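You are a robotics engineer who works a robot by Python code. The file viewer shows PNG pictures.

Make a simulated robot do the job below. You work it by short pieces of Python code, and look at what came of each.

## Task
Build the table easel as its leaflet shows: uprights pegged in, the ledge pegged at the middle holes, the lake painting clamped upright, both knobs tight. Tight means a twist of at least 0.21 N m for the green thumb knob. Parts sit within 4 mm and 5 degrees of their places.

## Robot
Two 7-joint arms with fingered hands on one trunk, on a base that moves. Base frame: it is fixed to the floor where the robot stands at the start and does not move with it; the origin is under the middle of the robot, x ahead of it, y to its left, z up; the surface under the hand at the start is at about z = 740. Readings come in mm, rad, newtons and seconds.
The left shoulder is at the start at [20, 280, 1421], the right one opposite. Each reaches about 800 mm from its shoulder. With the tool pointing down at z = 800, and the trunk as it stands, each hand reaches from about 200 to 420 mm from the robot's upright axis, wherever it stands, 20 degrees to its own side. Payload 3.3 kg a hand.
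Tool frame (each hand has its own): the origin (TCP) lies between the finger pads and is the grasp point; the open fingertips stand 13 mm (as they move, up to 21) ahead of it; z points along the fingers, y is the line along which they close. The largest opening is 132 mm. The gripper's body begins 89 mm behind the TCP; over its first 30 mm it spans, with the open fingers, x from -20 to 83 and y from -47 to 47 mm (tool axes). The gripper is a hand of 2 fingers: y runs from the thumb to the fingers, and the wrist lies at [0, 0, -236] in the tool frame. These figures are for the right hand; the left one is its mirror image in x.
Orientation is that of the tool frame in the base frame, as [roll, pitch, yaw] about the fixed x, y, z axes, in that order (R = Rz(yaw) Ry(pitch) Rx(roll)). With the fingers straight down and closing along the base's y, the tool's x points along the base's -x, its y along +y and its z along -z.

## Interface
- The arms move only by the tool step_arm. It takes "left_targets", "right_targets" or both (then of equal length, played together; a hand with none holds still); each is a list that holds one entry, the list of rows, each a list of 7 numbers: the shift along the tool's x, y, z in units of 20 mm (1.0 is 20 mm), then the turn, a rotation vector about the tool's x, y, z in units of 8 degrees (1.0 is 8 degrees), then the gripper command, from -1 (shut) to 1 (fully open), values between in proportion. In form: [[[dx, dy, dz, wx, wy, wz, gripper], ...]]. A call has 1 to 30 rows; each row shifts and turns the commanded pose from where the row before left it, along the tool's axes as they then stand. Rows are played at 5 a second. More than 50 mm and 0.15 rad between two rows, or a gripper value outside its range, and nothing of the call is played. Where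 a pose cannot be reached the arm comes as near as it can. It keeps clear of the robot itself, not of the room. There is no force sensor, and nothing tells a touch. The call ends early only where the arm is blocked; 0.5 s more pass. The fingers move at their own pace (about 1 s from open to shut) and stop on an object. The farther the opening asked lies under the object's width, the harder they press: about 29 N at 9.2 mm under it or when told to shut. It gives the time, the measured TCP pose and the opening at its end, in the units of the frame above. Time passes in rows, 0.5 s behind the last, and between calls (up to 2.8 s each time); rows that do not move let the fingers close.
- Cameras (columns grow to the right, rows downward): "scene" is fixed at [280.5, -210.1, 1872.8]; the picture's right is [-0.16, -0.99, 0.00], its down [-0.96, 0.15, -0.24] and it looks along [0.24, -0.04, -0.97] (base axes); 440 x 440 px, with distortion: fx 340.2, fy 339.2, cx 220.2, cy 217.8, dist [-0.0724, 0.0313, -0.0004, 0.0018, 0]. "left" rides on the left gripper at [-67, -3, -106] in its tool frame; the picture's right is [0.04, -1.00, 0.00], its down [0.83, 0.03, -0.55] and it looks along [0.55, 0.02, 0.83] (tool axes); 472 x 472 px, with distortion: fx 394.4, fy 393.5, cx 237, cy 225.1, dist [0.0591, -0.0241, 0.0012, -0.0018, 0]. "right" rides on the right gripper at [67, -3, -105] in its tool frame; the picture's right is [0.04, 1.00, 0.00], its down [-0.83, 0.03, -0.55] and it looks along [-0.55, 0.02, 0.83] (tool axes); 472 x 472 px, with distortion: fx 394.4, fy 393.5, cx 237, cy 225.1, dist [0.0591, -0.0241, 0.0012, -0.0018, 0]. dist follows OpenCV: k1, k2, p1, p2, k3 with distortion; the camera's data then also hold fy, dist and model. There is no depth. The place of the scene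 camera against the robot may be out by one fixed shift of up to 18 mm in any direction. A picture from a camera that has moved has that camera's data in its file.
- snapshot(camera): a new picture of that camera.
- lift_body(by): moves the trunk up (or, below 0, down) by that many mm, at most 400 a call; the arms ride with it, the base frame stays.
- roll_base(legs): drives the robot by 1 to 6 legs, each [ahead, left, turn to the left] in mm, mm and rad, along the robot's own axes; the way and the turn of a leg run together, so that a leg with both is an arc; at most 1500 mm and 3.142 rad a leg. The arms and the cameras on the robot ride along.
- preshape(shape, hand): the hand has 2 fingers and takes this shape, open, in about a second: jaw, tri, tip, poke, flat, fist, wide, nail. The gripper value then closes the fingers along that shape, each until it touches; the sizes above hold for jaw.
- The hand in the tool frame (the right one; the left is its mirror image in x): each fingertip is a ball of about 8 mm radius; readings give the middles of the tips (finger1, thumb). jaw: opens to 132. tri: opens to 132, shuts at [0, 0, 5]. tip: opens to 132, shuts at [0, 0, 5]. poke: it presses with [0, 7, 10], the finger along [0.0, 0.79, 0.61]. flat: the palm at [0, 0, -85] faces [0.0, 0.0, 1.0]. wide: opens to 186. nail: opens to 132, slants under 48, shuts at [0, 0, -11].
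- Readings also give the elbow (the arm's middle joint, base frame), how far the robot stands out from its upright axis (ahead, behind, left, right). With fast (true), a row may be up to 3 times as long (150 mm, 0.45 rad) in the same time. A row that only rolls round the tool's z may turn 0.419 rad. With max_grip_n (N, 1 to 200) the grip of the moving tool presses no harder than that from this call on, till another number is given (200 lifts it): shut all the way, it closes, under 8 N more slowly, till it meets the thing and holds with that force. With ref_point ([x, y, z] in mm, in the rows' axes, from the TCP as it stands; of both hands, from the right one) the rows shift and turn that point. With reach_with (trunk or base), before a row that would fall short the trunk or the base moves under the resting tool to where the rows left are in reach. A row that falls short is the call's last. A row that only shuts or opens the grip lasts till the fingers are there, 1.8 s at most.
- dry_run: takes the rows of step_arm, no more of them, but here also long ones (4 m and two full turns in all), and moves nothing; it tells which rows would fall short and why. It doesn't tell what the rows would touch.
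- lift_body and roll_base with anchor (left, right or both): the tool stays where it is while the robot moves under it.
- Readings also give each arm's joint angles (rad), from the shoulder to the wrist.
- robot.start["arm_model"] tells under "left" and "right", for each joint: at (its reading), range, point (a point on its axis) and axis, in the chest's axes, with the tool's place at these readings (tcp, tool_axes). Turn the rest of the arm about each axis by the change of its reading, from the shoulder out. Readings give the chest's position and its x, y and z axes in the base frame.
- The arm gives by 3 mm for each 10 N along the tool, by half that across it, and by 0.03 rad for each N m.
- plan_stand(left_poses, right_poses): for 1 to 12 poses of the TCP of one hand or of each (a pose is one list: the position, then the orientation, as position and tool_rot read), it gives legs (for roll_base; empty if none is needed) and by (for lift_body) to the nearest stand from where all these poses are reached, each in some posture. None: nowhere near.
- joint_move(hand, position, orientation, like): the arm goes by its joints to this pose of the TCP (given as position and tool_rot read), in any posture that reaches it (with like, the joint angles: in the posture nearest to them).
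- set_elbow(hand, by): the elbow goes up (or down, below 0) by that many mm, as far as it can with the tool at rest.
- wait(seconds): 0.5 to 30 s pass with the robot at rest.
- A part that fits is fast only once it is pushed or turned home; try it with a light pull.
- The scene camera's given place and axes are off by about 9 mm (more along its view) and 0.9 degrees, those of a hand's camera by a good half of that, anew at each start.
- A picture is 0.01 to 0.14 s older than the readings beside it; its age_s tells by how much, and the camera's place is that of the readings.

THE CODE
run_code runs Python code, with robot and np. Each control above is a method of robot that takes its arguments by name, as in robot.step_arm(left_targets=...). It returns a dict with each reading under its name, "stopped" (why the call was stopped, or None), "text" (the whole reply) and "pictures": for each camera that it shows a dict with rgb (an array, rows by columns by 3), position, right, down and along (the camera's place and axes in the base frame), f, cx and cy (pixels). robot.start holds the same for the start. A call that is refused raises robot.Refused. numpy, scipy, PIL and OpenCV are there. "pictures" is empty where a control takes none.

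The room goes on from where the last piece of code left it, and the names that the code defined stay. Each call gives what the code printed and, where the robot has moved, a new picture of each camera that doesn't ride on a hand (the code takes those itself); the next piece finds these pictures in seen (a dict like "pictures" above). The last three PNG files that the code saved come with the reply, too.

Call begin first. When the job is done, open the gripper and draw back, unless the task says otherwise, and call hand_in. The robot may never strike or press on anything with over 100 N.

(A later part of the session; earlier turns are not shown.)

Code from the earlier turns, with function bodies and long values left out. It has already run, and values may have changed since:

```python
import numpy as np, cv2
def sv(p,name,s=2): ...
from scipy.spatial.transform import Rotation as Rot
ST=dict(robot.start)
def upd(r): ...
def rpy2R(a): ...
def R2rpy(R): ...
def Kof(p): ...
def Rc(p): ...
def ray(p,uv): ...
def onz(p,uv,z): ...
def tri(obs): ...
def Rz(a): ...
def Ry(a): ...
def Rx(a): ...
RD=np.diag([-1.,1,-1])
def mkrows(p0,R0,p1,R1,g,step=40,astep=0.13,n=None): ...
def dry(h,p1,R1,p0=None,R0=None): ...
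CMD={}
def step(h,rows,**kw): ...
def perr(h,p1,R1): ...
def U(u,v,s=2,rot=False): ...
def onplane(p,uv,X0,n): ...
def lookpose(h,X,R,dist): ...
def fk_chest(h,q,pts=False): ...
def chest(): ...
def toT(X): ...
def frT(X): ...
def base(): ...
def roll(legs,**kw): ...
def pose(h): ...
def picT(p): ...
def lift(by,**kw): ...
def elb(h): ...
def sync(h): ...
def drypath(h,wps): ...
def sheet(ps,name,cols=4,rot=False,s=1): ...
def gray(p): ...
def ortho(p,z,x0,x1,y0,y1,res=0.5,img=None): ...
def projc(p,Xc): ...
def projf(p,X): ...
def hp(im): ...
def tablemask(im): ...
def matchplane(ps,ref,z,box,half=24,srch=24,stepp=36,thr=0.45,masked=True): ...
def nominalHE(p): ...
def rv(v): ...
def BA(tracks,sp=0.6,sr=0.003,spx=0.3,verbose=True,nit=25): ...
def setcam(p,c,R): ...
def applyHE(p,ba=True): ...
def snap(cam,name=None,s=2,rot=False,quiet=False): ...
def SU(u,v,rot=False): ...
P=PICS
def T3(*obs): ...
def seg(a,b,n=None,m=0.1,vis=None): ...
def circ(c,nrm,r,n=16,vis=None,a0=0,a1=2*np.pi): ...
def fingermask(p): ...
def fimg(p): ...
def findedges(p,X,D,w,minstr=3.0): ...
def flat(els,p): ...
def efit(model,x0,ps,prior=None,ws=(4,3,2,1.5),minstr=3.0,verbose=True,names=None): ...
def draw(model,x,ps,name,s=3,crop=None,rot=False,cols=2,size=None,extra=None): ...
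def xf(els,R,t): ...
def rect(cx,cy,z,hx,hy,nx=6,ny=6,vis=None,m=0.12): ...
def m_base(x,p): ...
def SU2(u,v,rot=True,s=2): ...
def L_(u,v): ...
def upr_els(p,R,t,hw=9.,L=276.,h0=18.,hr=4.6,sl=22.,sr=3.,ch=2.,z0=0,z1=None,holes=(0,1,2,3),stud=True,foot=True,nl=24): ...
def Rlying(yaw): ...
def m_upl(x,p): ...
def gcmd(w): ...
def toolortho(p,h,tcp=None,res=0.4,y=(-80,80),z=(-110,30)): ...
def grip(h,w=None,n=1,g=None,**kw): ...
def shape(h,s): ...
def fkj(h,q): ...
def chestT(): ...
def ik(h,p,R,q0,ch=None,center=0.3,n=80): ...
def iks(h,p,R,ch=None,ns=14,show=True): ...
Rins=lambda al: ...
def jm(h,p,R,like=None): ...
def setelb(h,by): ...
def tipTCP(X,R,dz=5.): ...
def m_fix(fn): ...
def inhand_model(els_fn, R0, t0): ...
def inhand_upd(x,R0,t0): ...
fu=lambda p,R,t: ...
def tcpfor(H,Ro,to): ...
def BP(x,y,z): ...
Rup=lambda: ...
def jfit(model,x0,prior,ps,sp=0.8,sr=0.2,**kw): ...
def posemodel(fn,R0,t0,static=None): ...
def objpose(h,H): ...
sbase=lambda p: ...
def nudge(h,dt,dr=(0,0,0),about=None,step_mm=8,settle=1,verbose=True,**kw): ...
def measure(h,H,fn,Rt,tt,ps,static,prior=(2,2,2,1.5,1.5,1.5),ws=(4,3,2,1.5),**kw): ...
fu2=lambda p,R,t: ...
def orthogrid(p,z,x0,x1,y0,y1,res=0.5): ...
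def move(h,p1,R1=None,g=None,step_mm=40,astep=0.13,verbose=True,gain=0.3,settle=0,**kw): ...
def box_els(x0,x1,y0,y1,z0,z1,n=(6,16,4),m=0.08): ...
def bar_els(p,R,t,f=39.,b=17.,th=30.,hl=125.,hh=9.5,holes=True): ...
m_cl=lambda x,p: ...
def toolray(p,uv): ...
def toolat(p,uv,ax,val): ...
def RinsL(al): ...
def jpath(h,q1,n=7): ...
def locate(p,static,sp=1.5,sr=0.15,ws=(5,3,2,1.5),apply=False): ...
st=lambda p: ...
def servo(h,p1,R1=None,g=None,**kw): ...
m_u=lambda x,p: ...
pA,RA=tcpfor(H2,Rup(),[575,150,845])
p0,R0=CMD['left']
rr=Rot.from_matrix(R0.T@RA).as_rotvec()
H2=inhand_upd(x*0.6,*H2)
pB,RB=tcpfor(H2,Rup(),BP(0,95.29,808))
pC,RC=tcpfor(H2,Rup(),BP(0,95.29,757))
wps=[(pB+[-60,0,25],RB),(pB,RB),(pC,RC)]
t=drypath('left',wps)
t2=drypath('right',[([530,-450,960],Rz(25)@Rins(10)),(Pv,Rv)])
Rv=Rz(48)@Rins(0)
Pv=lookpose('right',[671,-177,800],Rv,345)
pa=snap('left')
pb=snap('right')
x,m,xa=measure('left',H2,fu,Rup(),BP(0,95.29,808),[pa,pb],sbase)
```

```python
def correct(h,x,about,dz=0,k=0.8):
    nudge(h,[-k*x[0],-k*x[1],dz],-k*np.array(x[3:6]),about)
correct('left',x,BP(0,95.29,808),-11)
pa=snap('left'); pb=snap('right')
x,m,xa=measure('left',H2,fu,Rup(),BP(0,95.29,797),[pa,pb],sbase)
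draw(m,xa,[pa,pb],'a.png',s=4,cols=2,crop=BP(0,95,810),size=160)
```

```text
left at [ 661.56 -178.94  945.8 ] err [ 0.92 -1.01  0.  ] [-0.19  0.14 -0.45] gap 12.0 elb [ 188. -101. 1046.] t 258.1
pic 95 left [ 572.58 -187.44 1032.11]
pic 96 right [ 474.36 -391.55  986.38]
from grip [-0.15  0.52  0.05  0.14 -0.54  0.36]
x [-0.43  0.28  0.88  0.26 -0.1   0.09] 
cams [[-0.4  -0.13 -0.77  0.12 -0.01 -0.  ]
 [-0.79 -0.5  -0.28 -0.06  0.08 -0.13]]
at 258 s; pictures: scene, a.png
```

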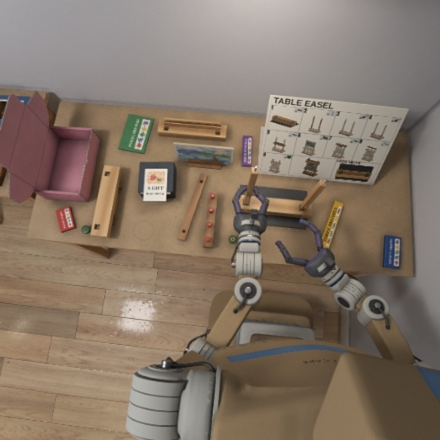

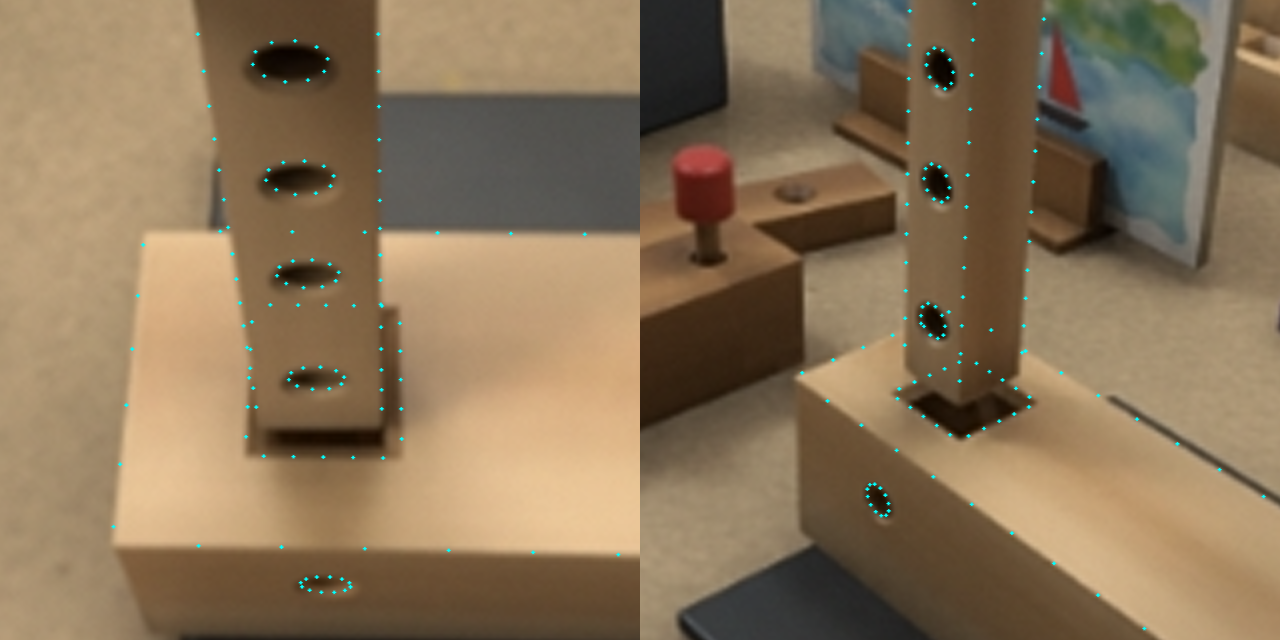

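```python
correct('left',x,BP(0,95.29,797),-4,k=0.5)
for d in (-8,-8,-8,-7,-5,-2):
    nudge('left',[0,0,d],step_mm=4,verbose=False); e=perr('left',*CMD['left'])[0]; print(objpose('left',H2)[1]-BP(0,95.29,757.7),e)
    if e[2]<-3: break
pa=snap('left'); pb=snap('right')
x,m,xa=measure('left',H2,fu2,Rup(),BP(0,95.29,757.7),[pa,pb],sbase)
draw(m,xa,[pa,pb],'a.png',s=4,cols=2,crop=BP(0,95,810),size=160)
```

```text
left at [ 661.87 -178.96  942.  ] err [ 0.94 -0.79 -0.18] [-0.09  0.02 -0.01] gap 12.0 elb [ 188.  -99. 1048.] t 259.5
[ 0.45 -1.75 27.32] [0.22 0.78 0.02]
[-0.05 -0.84 18.9 ] [0.42 0.01 0.42]
[ 0.93 -1.85 11.31] [-0.41  0.82  0.02]
[ 0.41 -2.18  4.91] [ 0.12  1.17 -0.58]
[ 1.84 -0.83 -0.59] [-1.32 -0.04 -0.08]
[ 0.71 -1.02 -0.77] [ 0.11  0.03 -1.88]
pic 97 left [ 573.84 -187.24  992.22]
pic 98 right [ 474.32 -391.71  986.37]
from grip [ 0.71 -1.02 -0.77 -0.11 -0.42 -0.06]
x [ 0.37 -0.09 -0.33  0.11  0.09 -0.01] 
cams [[-0.48 -1.04 -0.2   0.1   0.09 -0.03]
 [-0.96 -0.32 -0.29 -0.06  0.04 -0.11]]
at 264 s; pictures: scene, a.png
```

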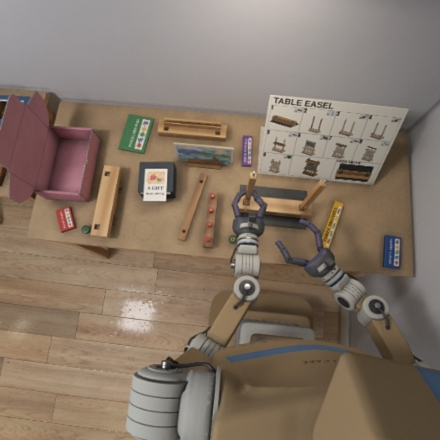

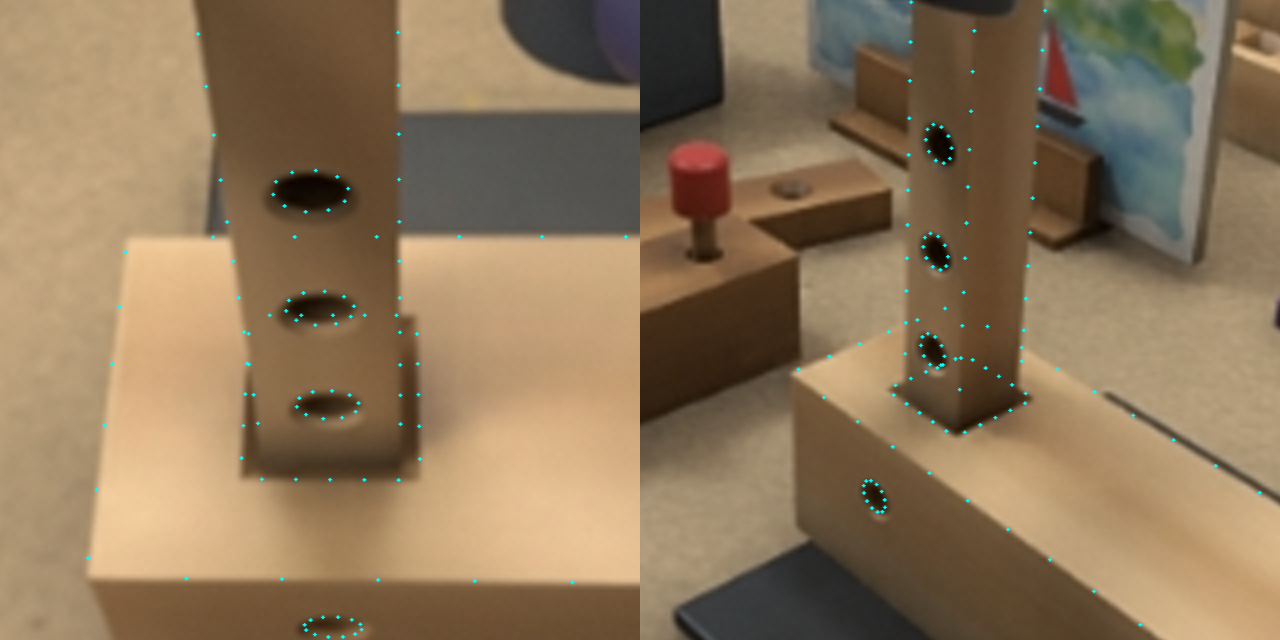

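```python
nudge('left',[0,0,1.5],verbose=False); grip('left',50,4)
move('left',CMD['left'][0]+[-80,0,25],step_mm=20,gain=0.5)
move('left',[520,-70,960],RinsL(30))
move('right',[500,-450,950],Rz(20)@Rins(10)); move('right',[490,-560,950],Rins(20))
Rpk=Ry(-20)@RD
for ch in [(140,30,1300),(140,60,1350)]:
    print(ch)
    for X in ([527,-61,796],[527,-61,870],[677,-61,796]):
        print(' pick',X); iks('right',tipTCP(X,Rpk),Rpk,ch,ns=8)
    for X in ([580,-177,776],[635,-177,776],[635,-367,776],[650,-367,832]):
        print(' ins',X); iks('right',tipTCP(X,Rins(20)),Rins(20),ch,ns=8)
```

```text
left gap 50.9 [[-0.1, 32.6, 5.2], [1.0, -34.6, 5.8]] pos [ 662.69 -180.09  906.2 ]
left at [ 583.27 -179.77  929.5 ] err [-0.45  0.02  0.82] [-0.11 -0.04 -0.07] gap 51.1 elb [ 115.  -88. 1050.] t 267.6
left at [519.79 -71.8  958.9 ] err [0.21 1.8  1.1 ] [ 0.01 -0.13 -0.19] gap 51.1 elb [  62.    6. 1072.] t 268.9
right at [ 499.84 -449.64  950.2 ] err [ 0.16 -0.36 -0.2 ] [ 0.3  -0.03 -0.29] gap 78.2 elb [  32. -583. 1077.] t 270.3
right at [ 489.44 -559.02  950.1 ] err [ 0.56 -0.98 -0.1 ] [-0.29 -0.1  -0.34] gap 78.2 elb [   7. -570. 1097.] t 271.6
(140, 30, 1300)
 pick [527, -61, 796]
  q [ 0.49  0.14 -0.88  1.44 -0.92 -1.32  0.21] margin 0.54 elbow [ 309. -268. 1053.]
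  q [ 1.13  0.11 -1.85  1.4  -1.05 -0.71  1.21] margin 0.42 elbow [ 417. -253. 1170.]
  q [ 0.22 -0.02 -0.84  1.49  0.59 -1.39 -1.33] margin 0.39 elbow [ 240. -223. 1022.]
 pick [527, -61, 870]
  q [ 1.47  0.05 -2.04  1.66 -1.12 -0.49  1.61] margin 0.35 elbow [ 445. -237. 1259.]
  q [ 0.41  0.09 -1.04  1.71  0.81 -1.71 -1.33] margin 0.30 elbow [ 285. -250. 1039.]
 pick [677, -61, 796]
  q [ 0.75 -0.21 -0.51  0.58 -0.05 -1.03 -0.98] margin 0.19 elbow [ 366. -174. 1112.]
 ins [580, -177, 776]
  q [ 0.01  0.2  -0.89  1.13  0.75 -0.04  2.1 ] margin 0.60 elbow [ 178. -284. 1012.]
  q [-0.15 -0.03 -0.31  1.21  0.31  0.14  1.65] margin 0.37 elbow [ 139. -232. 1010.]
 ins [635, -177, 776]
  q [ 0.17  0.13 -0.85  0.93  0.65 -0.02  2.15] margin 0.53 elbow [ 223. -265. 1017.]
  q [ 0.03 -0.07 -0.25  1.02  0.26  0.15  1.64] margin 0.33 elbow [ 193. -222. 1012.]
  q [ 0.71  0.21 -2.36  0.84  0.86 -0.9  -2.98] margin 0.02 elbow [ 329. -289. 1069.]
 ins [635, -367, 776]
  q [ 0.12  0.46 -0.6   0.92  0.34  0.19  2.31] margin 0.69 elbow [ 211. -365. 1039.]
  q [ 0.07  0.15  0.33  0.92 -0.37  0.19  1.5 ] margin 0.55 elbow [ 204. -302. 1018.]
  q [ 0.64  0.53 -2.3   0.69  0.92 -0.51 -2.8 ] margin 0.20 elbow [ 297. -379. 1081.]
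 ins [650, -367, 832]
  q [ 0.1   0.64 -0.69  1.24  0.38 -0.06  2.39] margin 0.62 elbow [ 204. -407. 1060.]
  q [-0.    0.17  0.28  1.25 -0.32 -0.04  1.64] margin 0.57 elbow [ 183. -304. 1016.]
  q [ 0.85  0.71 -2.32  1.11  0.94 -0.58 -3.  ] margin 0.00 elbow [ 319. -423. 1133.]
(140, 60, 1350)
 pick [527, -61, 796]
  q [ 0.62  0.26 -1.23  1.32 -0.75 -1.05  0.33] margin 0.66 elbow [ 332. -268. 1123.]
  q [ 0.4   0.22 -0.94  1.37 -0.47 -1.18 -0.18] margin 0.62 elbow [ 284. -260. 1092.]
  q [ 0.95  0.21 -1.77  1.3  -0.83 -0.77  0.88] margin 0.61 elbow [ 390. -252. 1180.]
  q [ 0.25  0.14 -0.79  1.4  -0.08 -1.23 -0.69] margin 0.54 elbow [ 247. -238. 1074.]
  q [ 0.15  0.01 -0.68  1.38  0.34 -1.21 -1.21] margin 0.41 elbow [ 222. -203. 1067.]
 pick [527, -61, 870]
  q [ 0.22  0.12 -0.66  1.68 -0.2  -1.5  -0.71] margin 0.50 elbow [ 241. -236. 1072.]
  q [ 0.22  0.05 -0.83  1.63  0.73 -1.49 -1.47] margin 0.45 elbow [ 240. -214. 1071.]
  q [ 1.24  0.19 -1.93  1.58 -1.06 -0.66  1.33] margin 0.40 elbow [ 428. -248. 1250.]
 pick [677, -61, 796]
  none
 ins [580, -177, 776]
  q [ 0.06  0.07 -0.66  0.75  0.59  0.28  2.12] margin 0.48 elbow [ 195. -223. 1062.]
  q [-0.04 -0.09  0.01  0.86  0.02  0.39  1.49] margin 0.31 elbow [ 174. -192. 1061.]
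  q [ 0.45  0.16 -2.33  0.5   0.92 -0.76 -2.89] margin 0.11 elbow [ 267. -244. 1082.]
 ins [635, -177, 776]
  q [ 0.23 -0.06 -0.19  0.5   0.22  0.47  1.73] margin 0.34 elbow [ 250. -196. 1075.]
 ins [635, -367, 776]
  none
 ins [650, -367, 832]
  q [ 0.17  0.48 -0.53  0.83  0.25  0.26  2.3 ] margin 0.70 elbow [ 226. -341. 1095.]
  q [ 0.16  0.22  0.35  0.79 -0.42  0.21  1.49] margin 0.62 elbow [ 227. -292. 1077.]
  q [ 0.62  0.54 -2.22  0.54  0.87 -0.38 -2.73] margin 0.27 elbow [ 293. -349. 1129.]
at 272 s; pictures: scene
```

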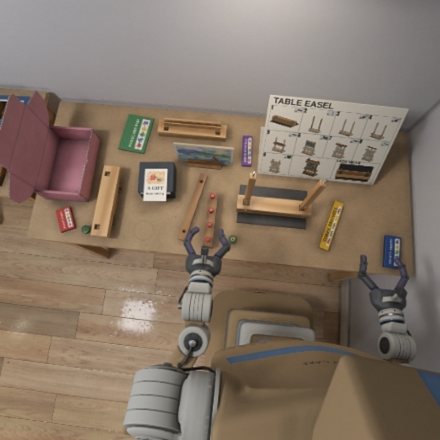

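```python
roll([[0,372,0],[22,0,0]]); lift(-25); sync('left');sync('right')
pa=snap('right')
Rpk=Ry(-20)@RD
Rm=Rins(50)@Rz(-90); print(Rm)
wps=[([520,-150,900],Rm),([540,-61,880],Rpk)]
for w in wps: iks('right',*w,ns=6)
print(drypath('right',wps)); print(ST['right_joint angles'])
```

```text
base T (array([174.44,  38.95]), np.float64(-0.03960689388832073)) stands out [388.0, 304.0, 399.0, 337.0]
chest [ 172.98   40.95 1309.7 ] L [540.23 299.85 934.9 ] R [ 512.11 -187.61  927.4 ]
pic 99 right [ 430.24 -188.24 1023.54]
[[ 0.    0.77  0.64]
 [ 1.   -0.    0.  ]
 [ 0.    0.64 -0.77]]
  q [ 0.62  0.7  -1.35  2.19 -0.64 -1.47  2.05] margin 0.32 elbow [ 333. -405. 1119.]
  q [-0.24 -0.09 -0.57  2.17  1.17 -1.02 -0.81] margin 0.30 elbow [ 143. -195. 1025.]
  q [ 1.47  0.07 -2.07  1.75 -1.12 -0.54  1.68] margin 0.34 elbow [ 478. -232. 1268.]
  q [ 0.31  0.15 -0.95  1.83  0.46 -1.7  -1.07] margin 0.31 elbow [ 294. -258. 1039.]
right hand would fall short: row 3, 4 (row 3: the arm would meet the robot's body; short by 20.0 mm and 0.349 rad; another posture of the arm reaches the last pose; with reach_with the robot looks for a place from which the rows are in reach)
right fingertips at the last pose, as now bent (base frame): [[521.0, -151.0, 874.0], [496.0, -243.0, 875.0]]
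[-0.696, -0.129, -0.119, 2.131, 0.059, -0.208, 1.398]
at 276 s; pictures: scene
```

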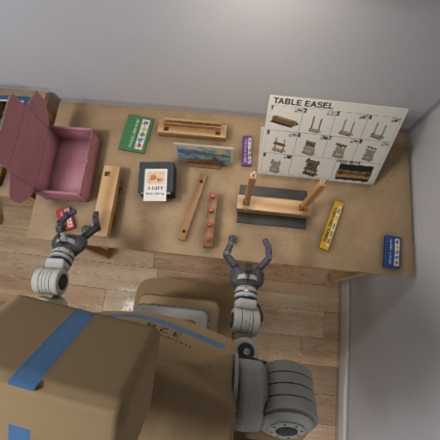

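```python
def pickq(h,p,R,like,ch=None,center=0.15):
    q,e,m,el=ik(h,p,R,like,ch,center=center); print('q',q,'err %.1f margin %.2f'%(e,m),'elbow',el.round(0)); return q
QPICK=[0.49,0.2,-0.95,1.5,-0.6,-1.4,0.0]; QINS=[0.1,0.25,-0.85,1.1,0.7,-0.05,2.1]
q=pickq('right',[520,-75,865],Rpk,QPICK); o=jpath('right',q)
```

```text
q [ 0.13  0.08 -0.56  1.88 -0.57 -1.66 -0.44] err 0.0 margin 0.34 elbow [ 250. -246. 1025.]
tcp / wrist / elbow
 [[ 510. -186.  930.  287. -188. 1009.   25. -197. 1072.]
 [ 529. -112.  913.  324. -165. 1018.   58. -205. 1051.]
 [ 531.  -54.  899.  355. -143. 1029.   95. -213. 1035.]
 [ 522.  -18.  884.  382. -122. 1044.  133. -221. 1024.]
 [ 513.  -11.  870.  404. -103. 1059.  172. -229. 1019.]
 [ 510.  -32.  861.  423.  -87. 1073.  211. -238. 1019.]
 [ 520.  -75.  865.  439.  -75. 1087.  250. -246. 1025.]]
at 276 s; pictures: none, as the robot has not moved
```

```python
jm('right',[520,-75,865],Rpk,q)
PG=[snap('right')]
for X,R in [([545,-61,850],Ry(-5)@RD),([560,-105,850],Rz(35)@Ry(-15)@RD),([600,-61,850],Ry(-10)@RD)]:
    t=drypath('right',[(X,R)])
    if 'every row' in t: move('right',X,R,settle=1); PG.append(snap('right'))
    else: print(t)
sheet(PG,'a.png',cols=2,s=2,rot=True)
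```

```text
right jm None (array([ 0.22, -1.64,  0.4 ]), array([0.19, 0.23, 0.09])) [0.131, 0.08, -0.569, 1.894, -0.586, -1.677, -0.414] [ 252. -246. 1023.]
pic 100 right [423.05 -73.41 945.78]
right at [546.24 -59.96 851.2 ] err [-1.24 -1.04 -1.2 ] [ 0.03 -0.07  0.02] gap 78.3 elb [ 294. -182. 1041.] t 280.1
pic 101 right [474.35 -60.34 955.02]
right at [ 558.35 -104.64  849.7 ] err [ 1.65 -0.36  0.3 ] [ 0.14 -0.45 -0.21] gap 78.3 elb [ 255. -184. 1027.] t 281.8
pic 102 right [ 486.67 -156.09  940.04]
right at [600.51 -62.99 848.8 ] err [-0.51  1.99  1.2 ] [0.03 0.2  0.31] gap 78.3 elb [ 323. -195. 1051.] t 283.4
pic 103 right [519.39 -62.97 945.58]
at 283 s; pictures: scene, a.png
```

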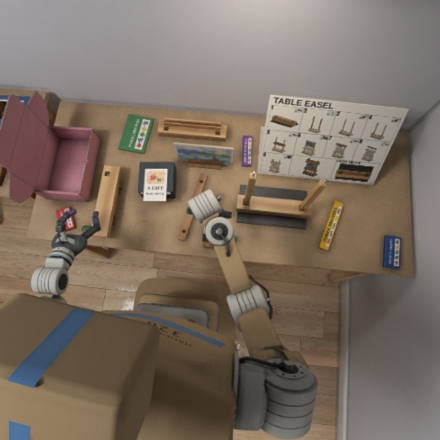

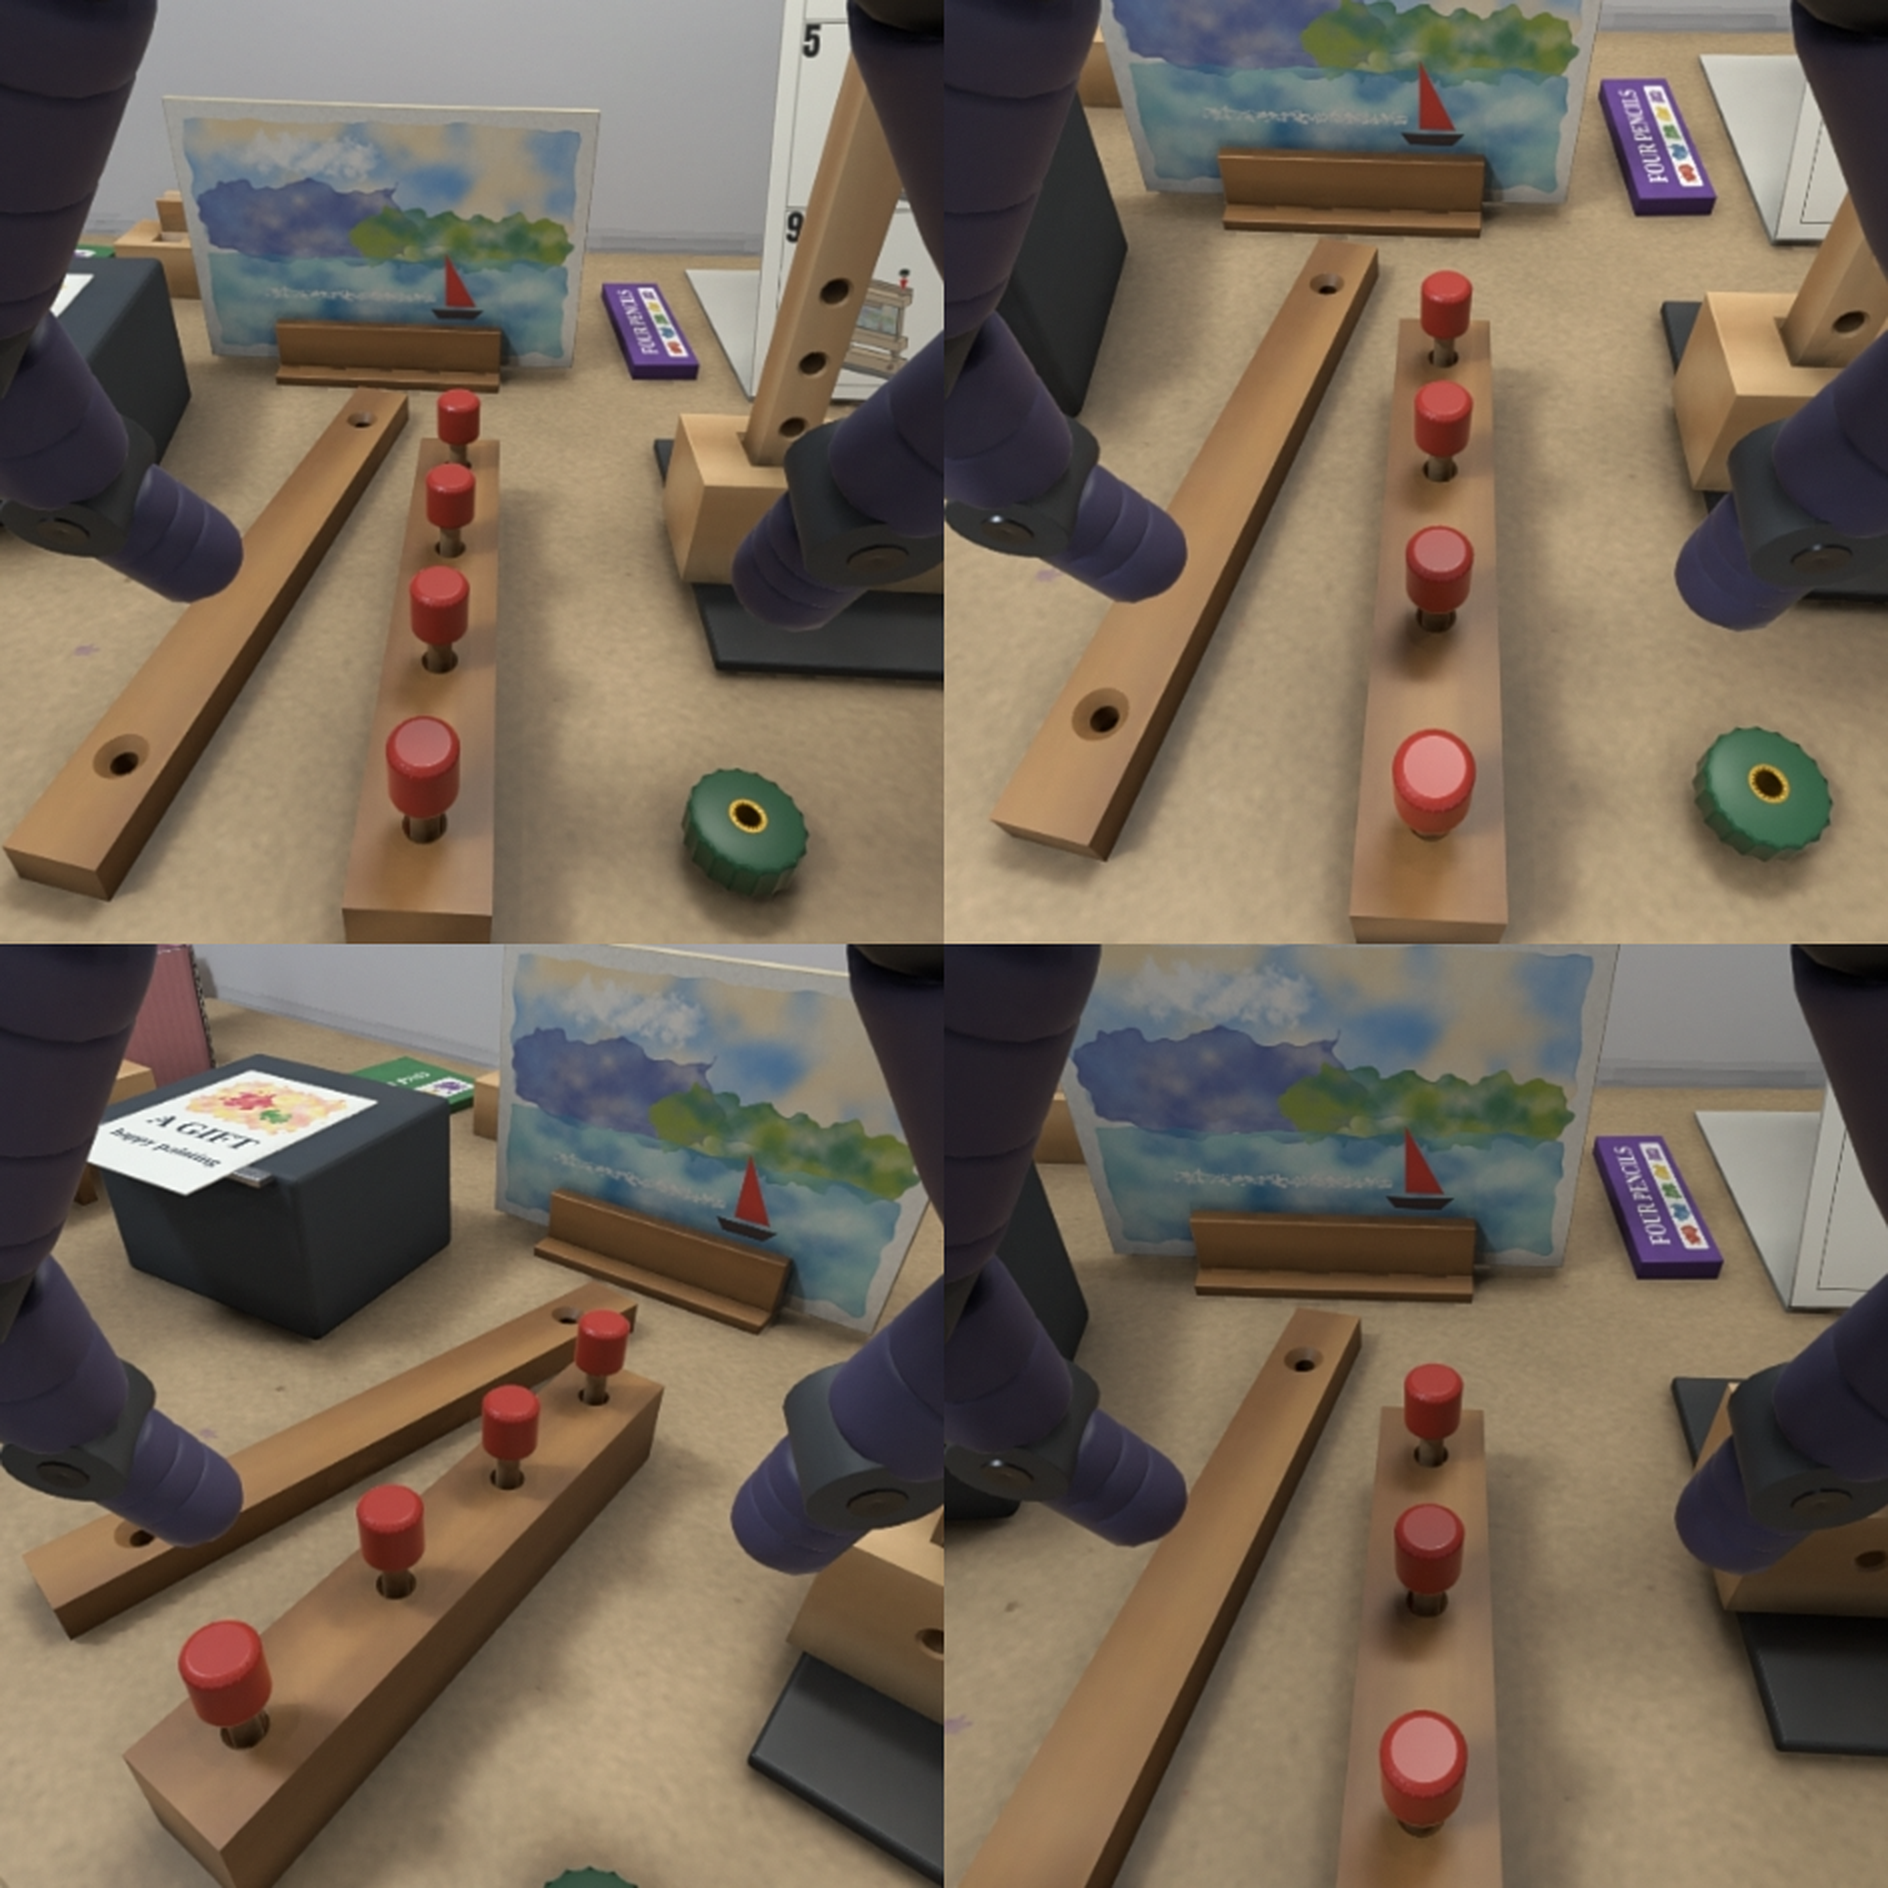

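```python
PEG=dict(r=8.,hl=18.,rs=3.5,L=62.)
def arc(z,r,a0,a1,n):
    a=np.linspace(a0,a1,n); return (np.c_[r*np.cos(a),r*np.sin(a),np.full(n,z)],np.c_[-np.sin(a),np.cos(a),np.zeros(n)],None)
def cyl_sil(c,r,z0,z1,n):
    az=np.arctan2(c[1],c[0]); b=np.arccos(min(1,r/max(np.hypot(c[0],c[1]),1e-6)))
    return [seg([r*np.cos(az+s*b),r*np.sin(az+s*b),z0],[r*np.cos(az+s*b),r*np.sin(az+s*b),z1],n,0.0) for s in(-1,1)]
def peg_els(p,R,t,r=8.,hl=18.,rs=3.5,L=62.,s0=23.,s1=27.,tip=False,head=True,ns=3):
    c=R.T@(p['position']-t); az=np.arctan2(c[1],c[0]); E=[]
    if head:
        E+=cyl_sil(c,r,3,hl-3,5)
        E.append(arc(0.45,r-0.45,az+np.pi-1.1,az+np.pi+1.1,7) if c[2]<0 else arc(0.45,r-0.45,az-1.1,az+1.1,7))
        E.append(arc(hl-0.2,r-0.2,az-1.1,az+1.1,7) if c[2]<hl else arc(hl-0.2,r-0.2,az+np.pi-1.1,az+np.pi+1.1,7))
    if s1>s0: E+=cyl_sil(c,rs,s0,s1,ns)
    if tip: E.append(arc(L-0.3,rs-1.0,az-0.7,az+0.7,4))
    return xf(E,R,t)
RDN=np.diag([1.,-1,-1])
PEGS=[]
for k,X in enumerate([(527.5,-60.5,802.3),(577.8,-61,802.3),(627.6,-62,802.3),(677,-62,802.3)]):
    ps=[p for p in PG+[P[16],P[35],P[22]] if 20<projf(p,X)[0].min() and projf(p,X)[0].max()<450]
    m=lambda x,p: peg_els(p,rv(np.radians([x[3],x[4],0]))@RDN,np.array(x[:3]),r=x[5],hl=x[6],s1=0)
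    x,mm,xa=jfit(m,[*X,0,0,8,18],[2,2,2,2,2,0.5,1],ps,sp=0.3,sr=0.05,verbose=False); print(k,len(ps),x); PEGS.append(x)
draw(lambda x,p:sum([m(x,p) for x in PEGS],[]),0,[PG[0],PG[2],P[16],P[35]],'a.png',s=2,rot=True)
```

```text
0 3 [528.17 -61.93 802.55  -0.27  -0.43   7.84  16.17]
1 4 [578.22 -62.17 803.63  -0.02  -0.11   7.79  19.06]
2 5 [628.41 -62.31 804.4   -0.21  -0.54   7.76  20.71]
3 5 [678.15 -62.35 804.63   0.49   0.83   7.86  22.43]
at 283 s; pictures: a.png
```

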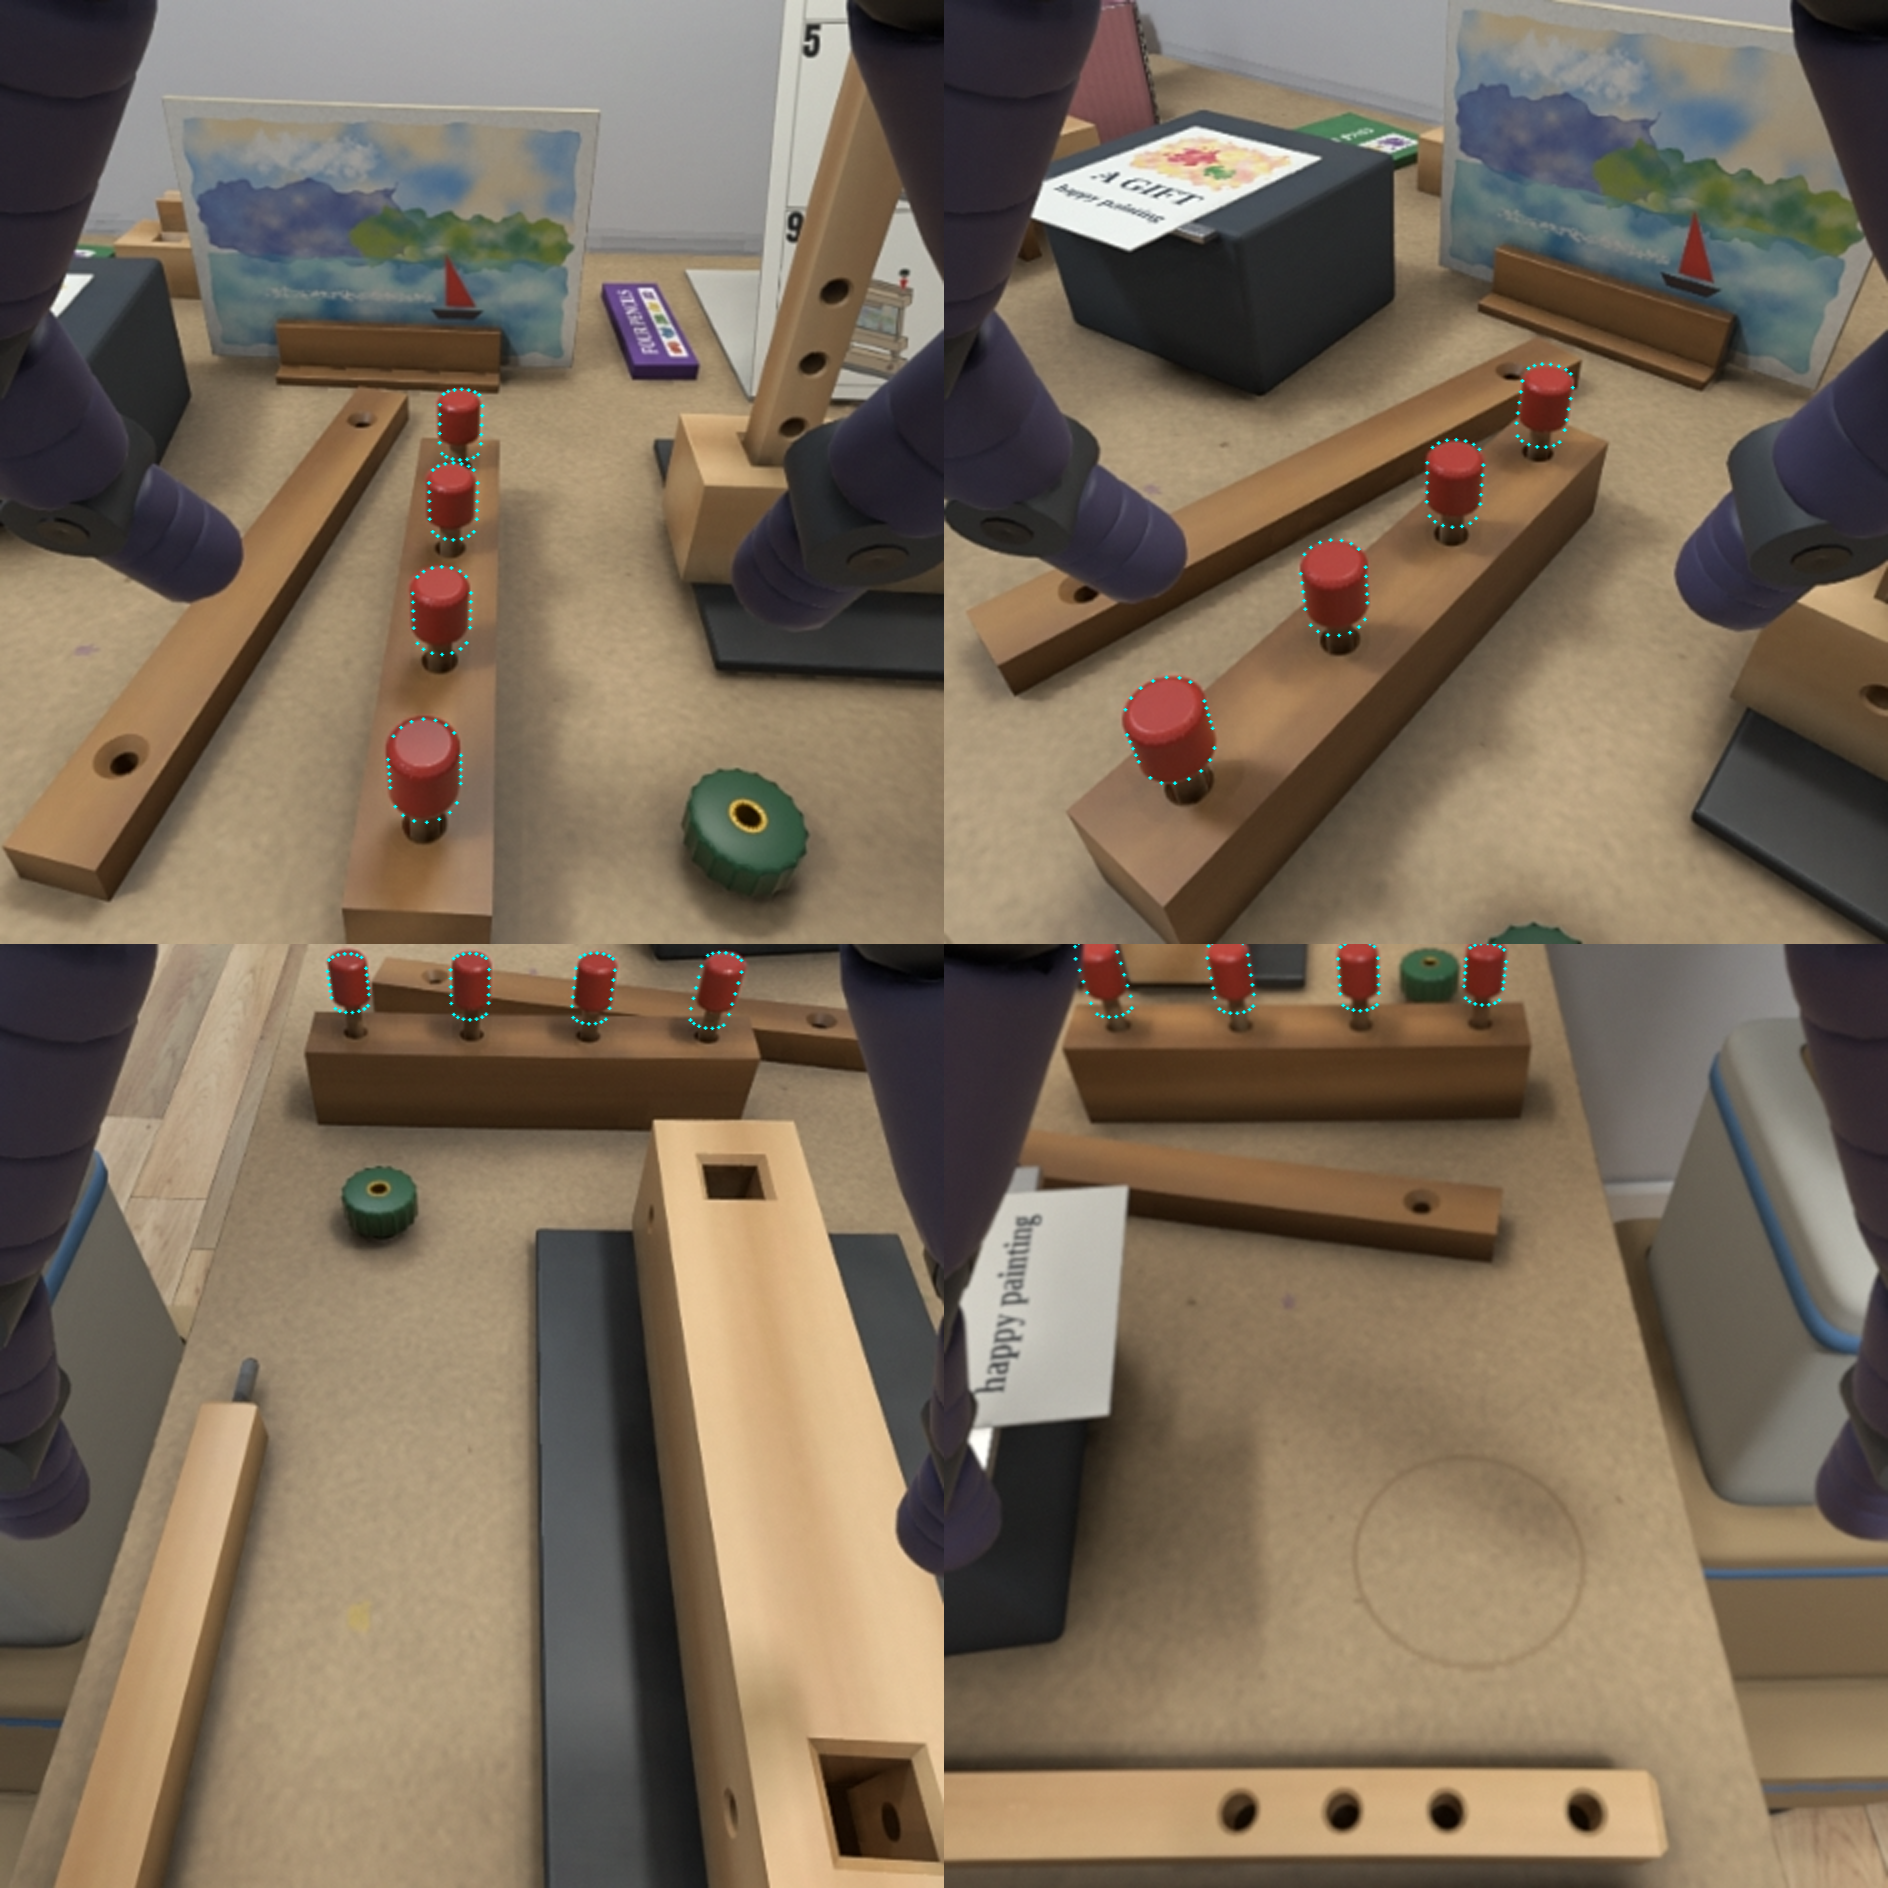

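```python
PEG=dict(r=7.85,hl=16.,rs=3.5,L=62.)
mpeg=lambda x,p: peg_els(p,RDN,np.array(x[:3]),s1=0,**PEG)
for k in range(4):
    X=[528.2+50*k,-62.2,802.7]; ps=[p for p in PG+[P[16],P[35],P[22]] if 20<projf(p,X)[0].min() and projf(p,X)[0].max()<450]
    x,mm,xa=jfit(mpeg,X,[2,2,2],ps,sp=0.4,sr=0.05,verbose=False,ws=(2.5,2,1.5)); print(k,x); PEGS[k]=x
def pegpick(k,R=Rpk):
    G=PEGS[k]+[0,0,-6.5]
    move('right',tipTCP(G+[0,0,40],R),R,g=gcmd(32),step_mm=25,gain=0.4,settle=2)
    move('right',tipTCP(G+[0,0,14],R),R,step_mm=13,gain=0.3,settle=1)
    p=snap('right'); x=efit(lambda x,p:mpeg([x[0],x[1],PEGS[k][2]],p),PEGS[k][:2],[p],prior=[2,2])
    return p,x
p,x=pegpick(0); draw(mpeg,PEGS[0],[p],'a.png',s=2,cols=1,rot=True)
```

```text
0 [528.23 -62.09 803.13]
1 [578.98 -62.03 802.82]
2 [629.49 -62.05 803.43]
3 [679.79 -61.93 803.51]
right at [527.3  -64.23 841.3 ] err [-0.78  2.15  0.03] [ 0.09 -0.12 -0.18] gap 27.8 elb [ 268. -265. 1027.] t 284.8
right at [526.43 -60.95 816.8 ] err [ 0.09 -1.14 -1.47] [-0.02 -0.06  0.01] gap 30.9 elb [ 272. -267. 1028.] t 285.9
pic 104 right [430.11 -61.44 898.46]
fit n 24 med px 0.24 
 x [529.71 -61.36] 
 sd [0.07 0.04]
at 286 s; pictures: scene, a.png
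```

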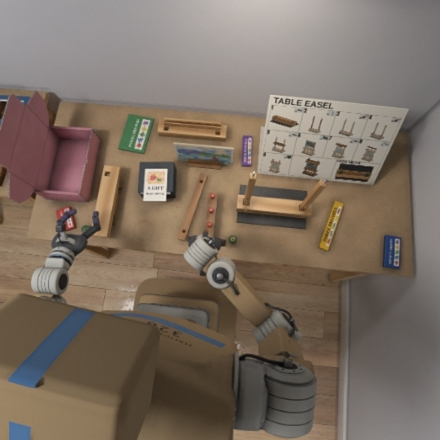

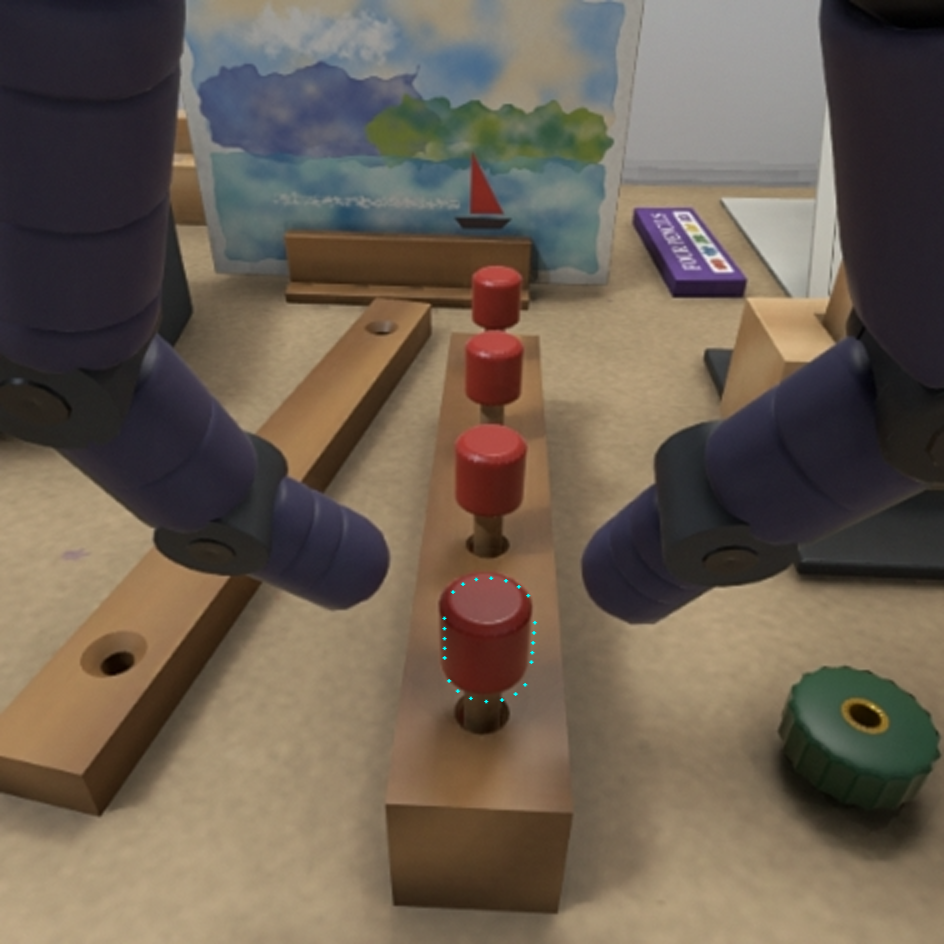

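```python
def peggrab(k,p,x,f=20):
    X=np.array([0.35*PEGS[k][0]+0.65*x[0],x[1],PEGS[k][2]+0.3]); t,R=p['tcp']
    d=X+[0,0,-6.7]-(t+R@[0,0.5,5]); print('d',d)
    nudge('right',d,step_mm=8,verbose=False)
    t,R=t+d,R; H=(R.T@RDN,R.T@(X-t))
    grip('right',g=-1,n=2,max_grip_n=f); p1=snap('right')
    nudge('right',[0,0,45],step_mm=8); p2=snap('right')
    return H,p1,p2
HP,p1,p2=peggrab(0,p,x)
fp=lambda p,R,t: peg_els(p,R,t,s0=22,s1=55,ns=8,**PEG)
m=inhand_model(fp,*HP); draw(m,np.zeros(6),[p1,p2],'a.png',s=4,cols=2,crop=(237,170),size=240,rot=True)
```

```text
d [  1.06  -0.91 -15.37]
right gap 11.2 [[0.6, 13.4, 5.3], [0.8, -12.9, 3.8]] pos [527.67 -62.48 801.3 ]
pic 105 right [431.5  -62.85 883.15]
right at [528.78 -61.98 845.1 ] err [-1.23 -0.67  0.3 ] [-0.08 -0.1  -0.07] gap 11.3 elb [ 268. -264. 1027.] t 289.7
pic 106 right [432.53 -62.7  926.85]
at 290 s; pictures: scene, a.png
```

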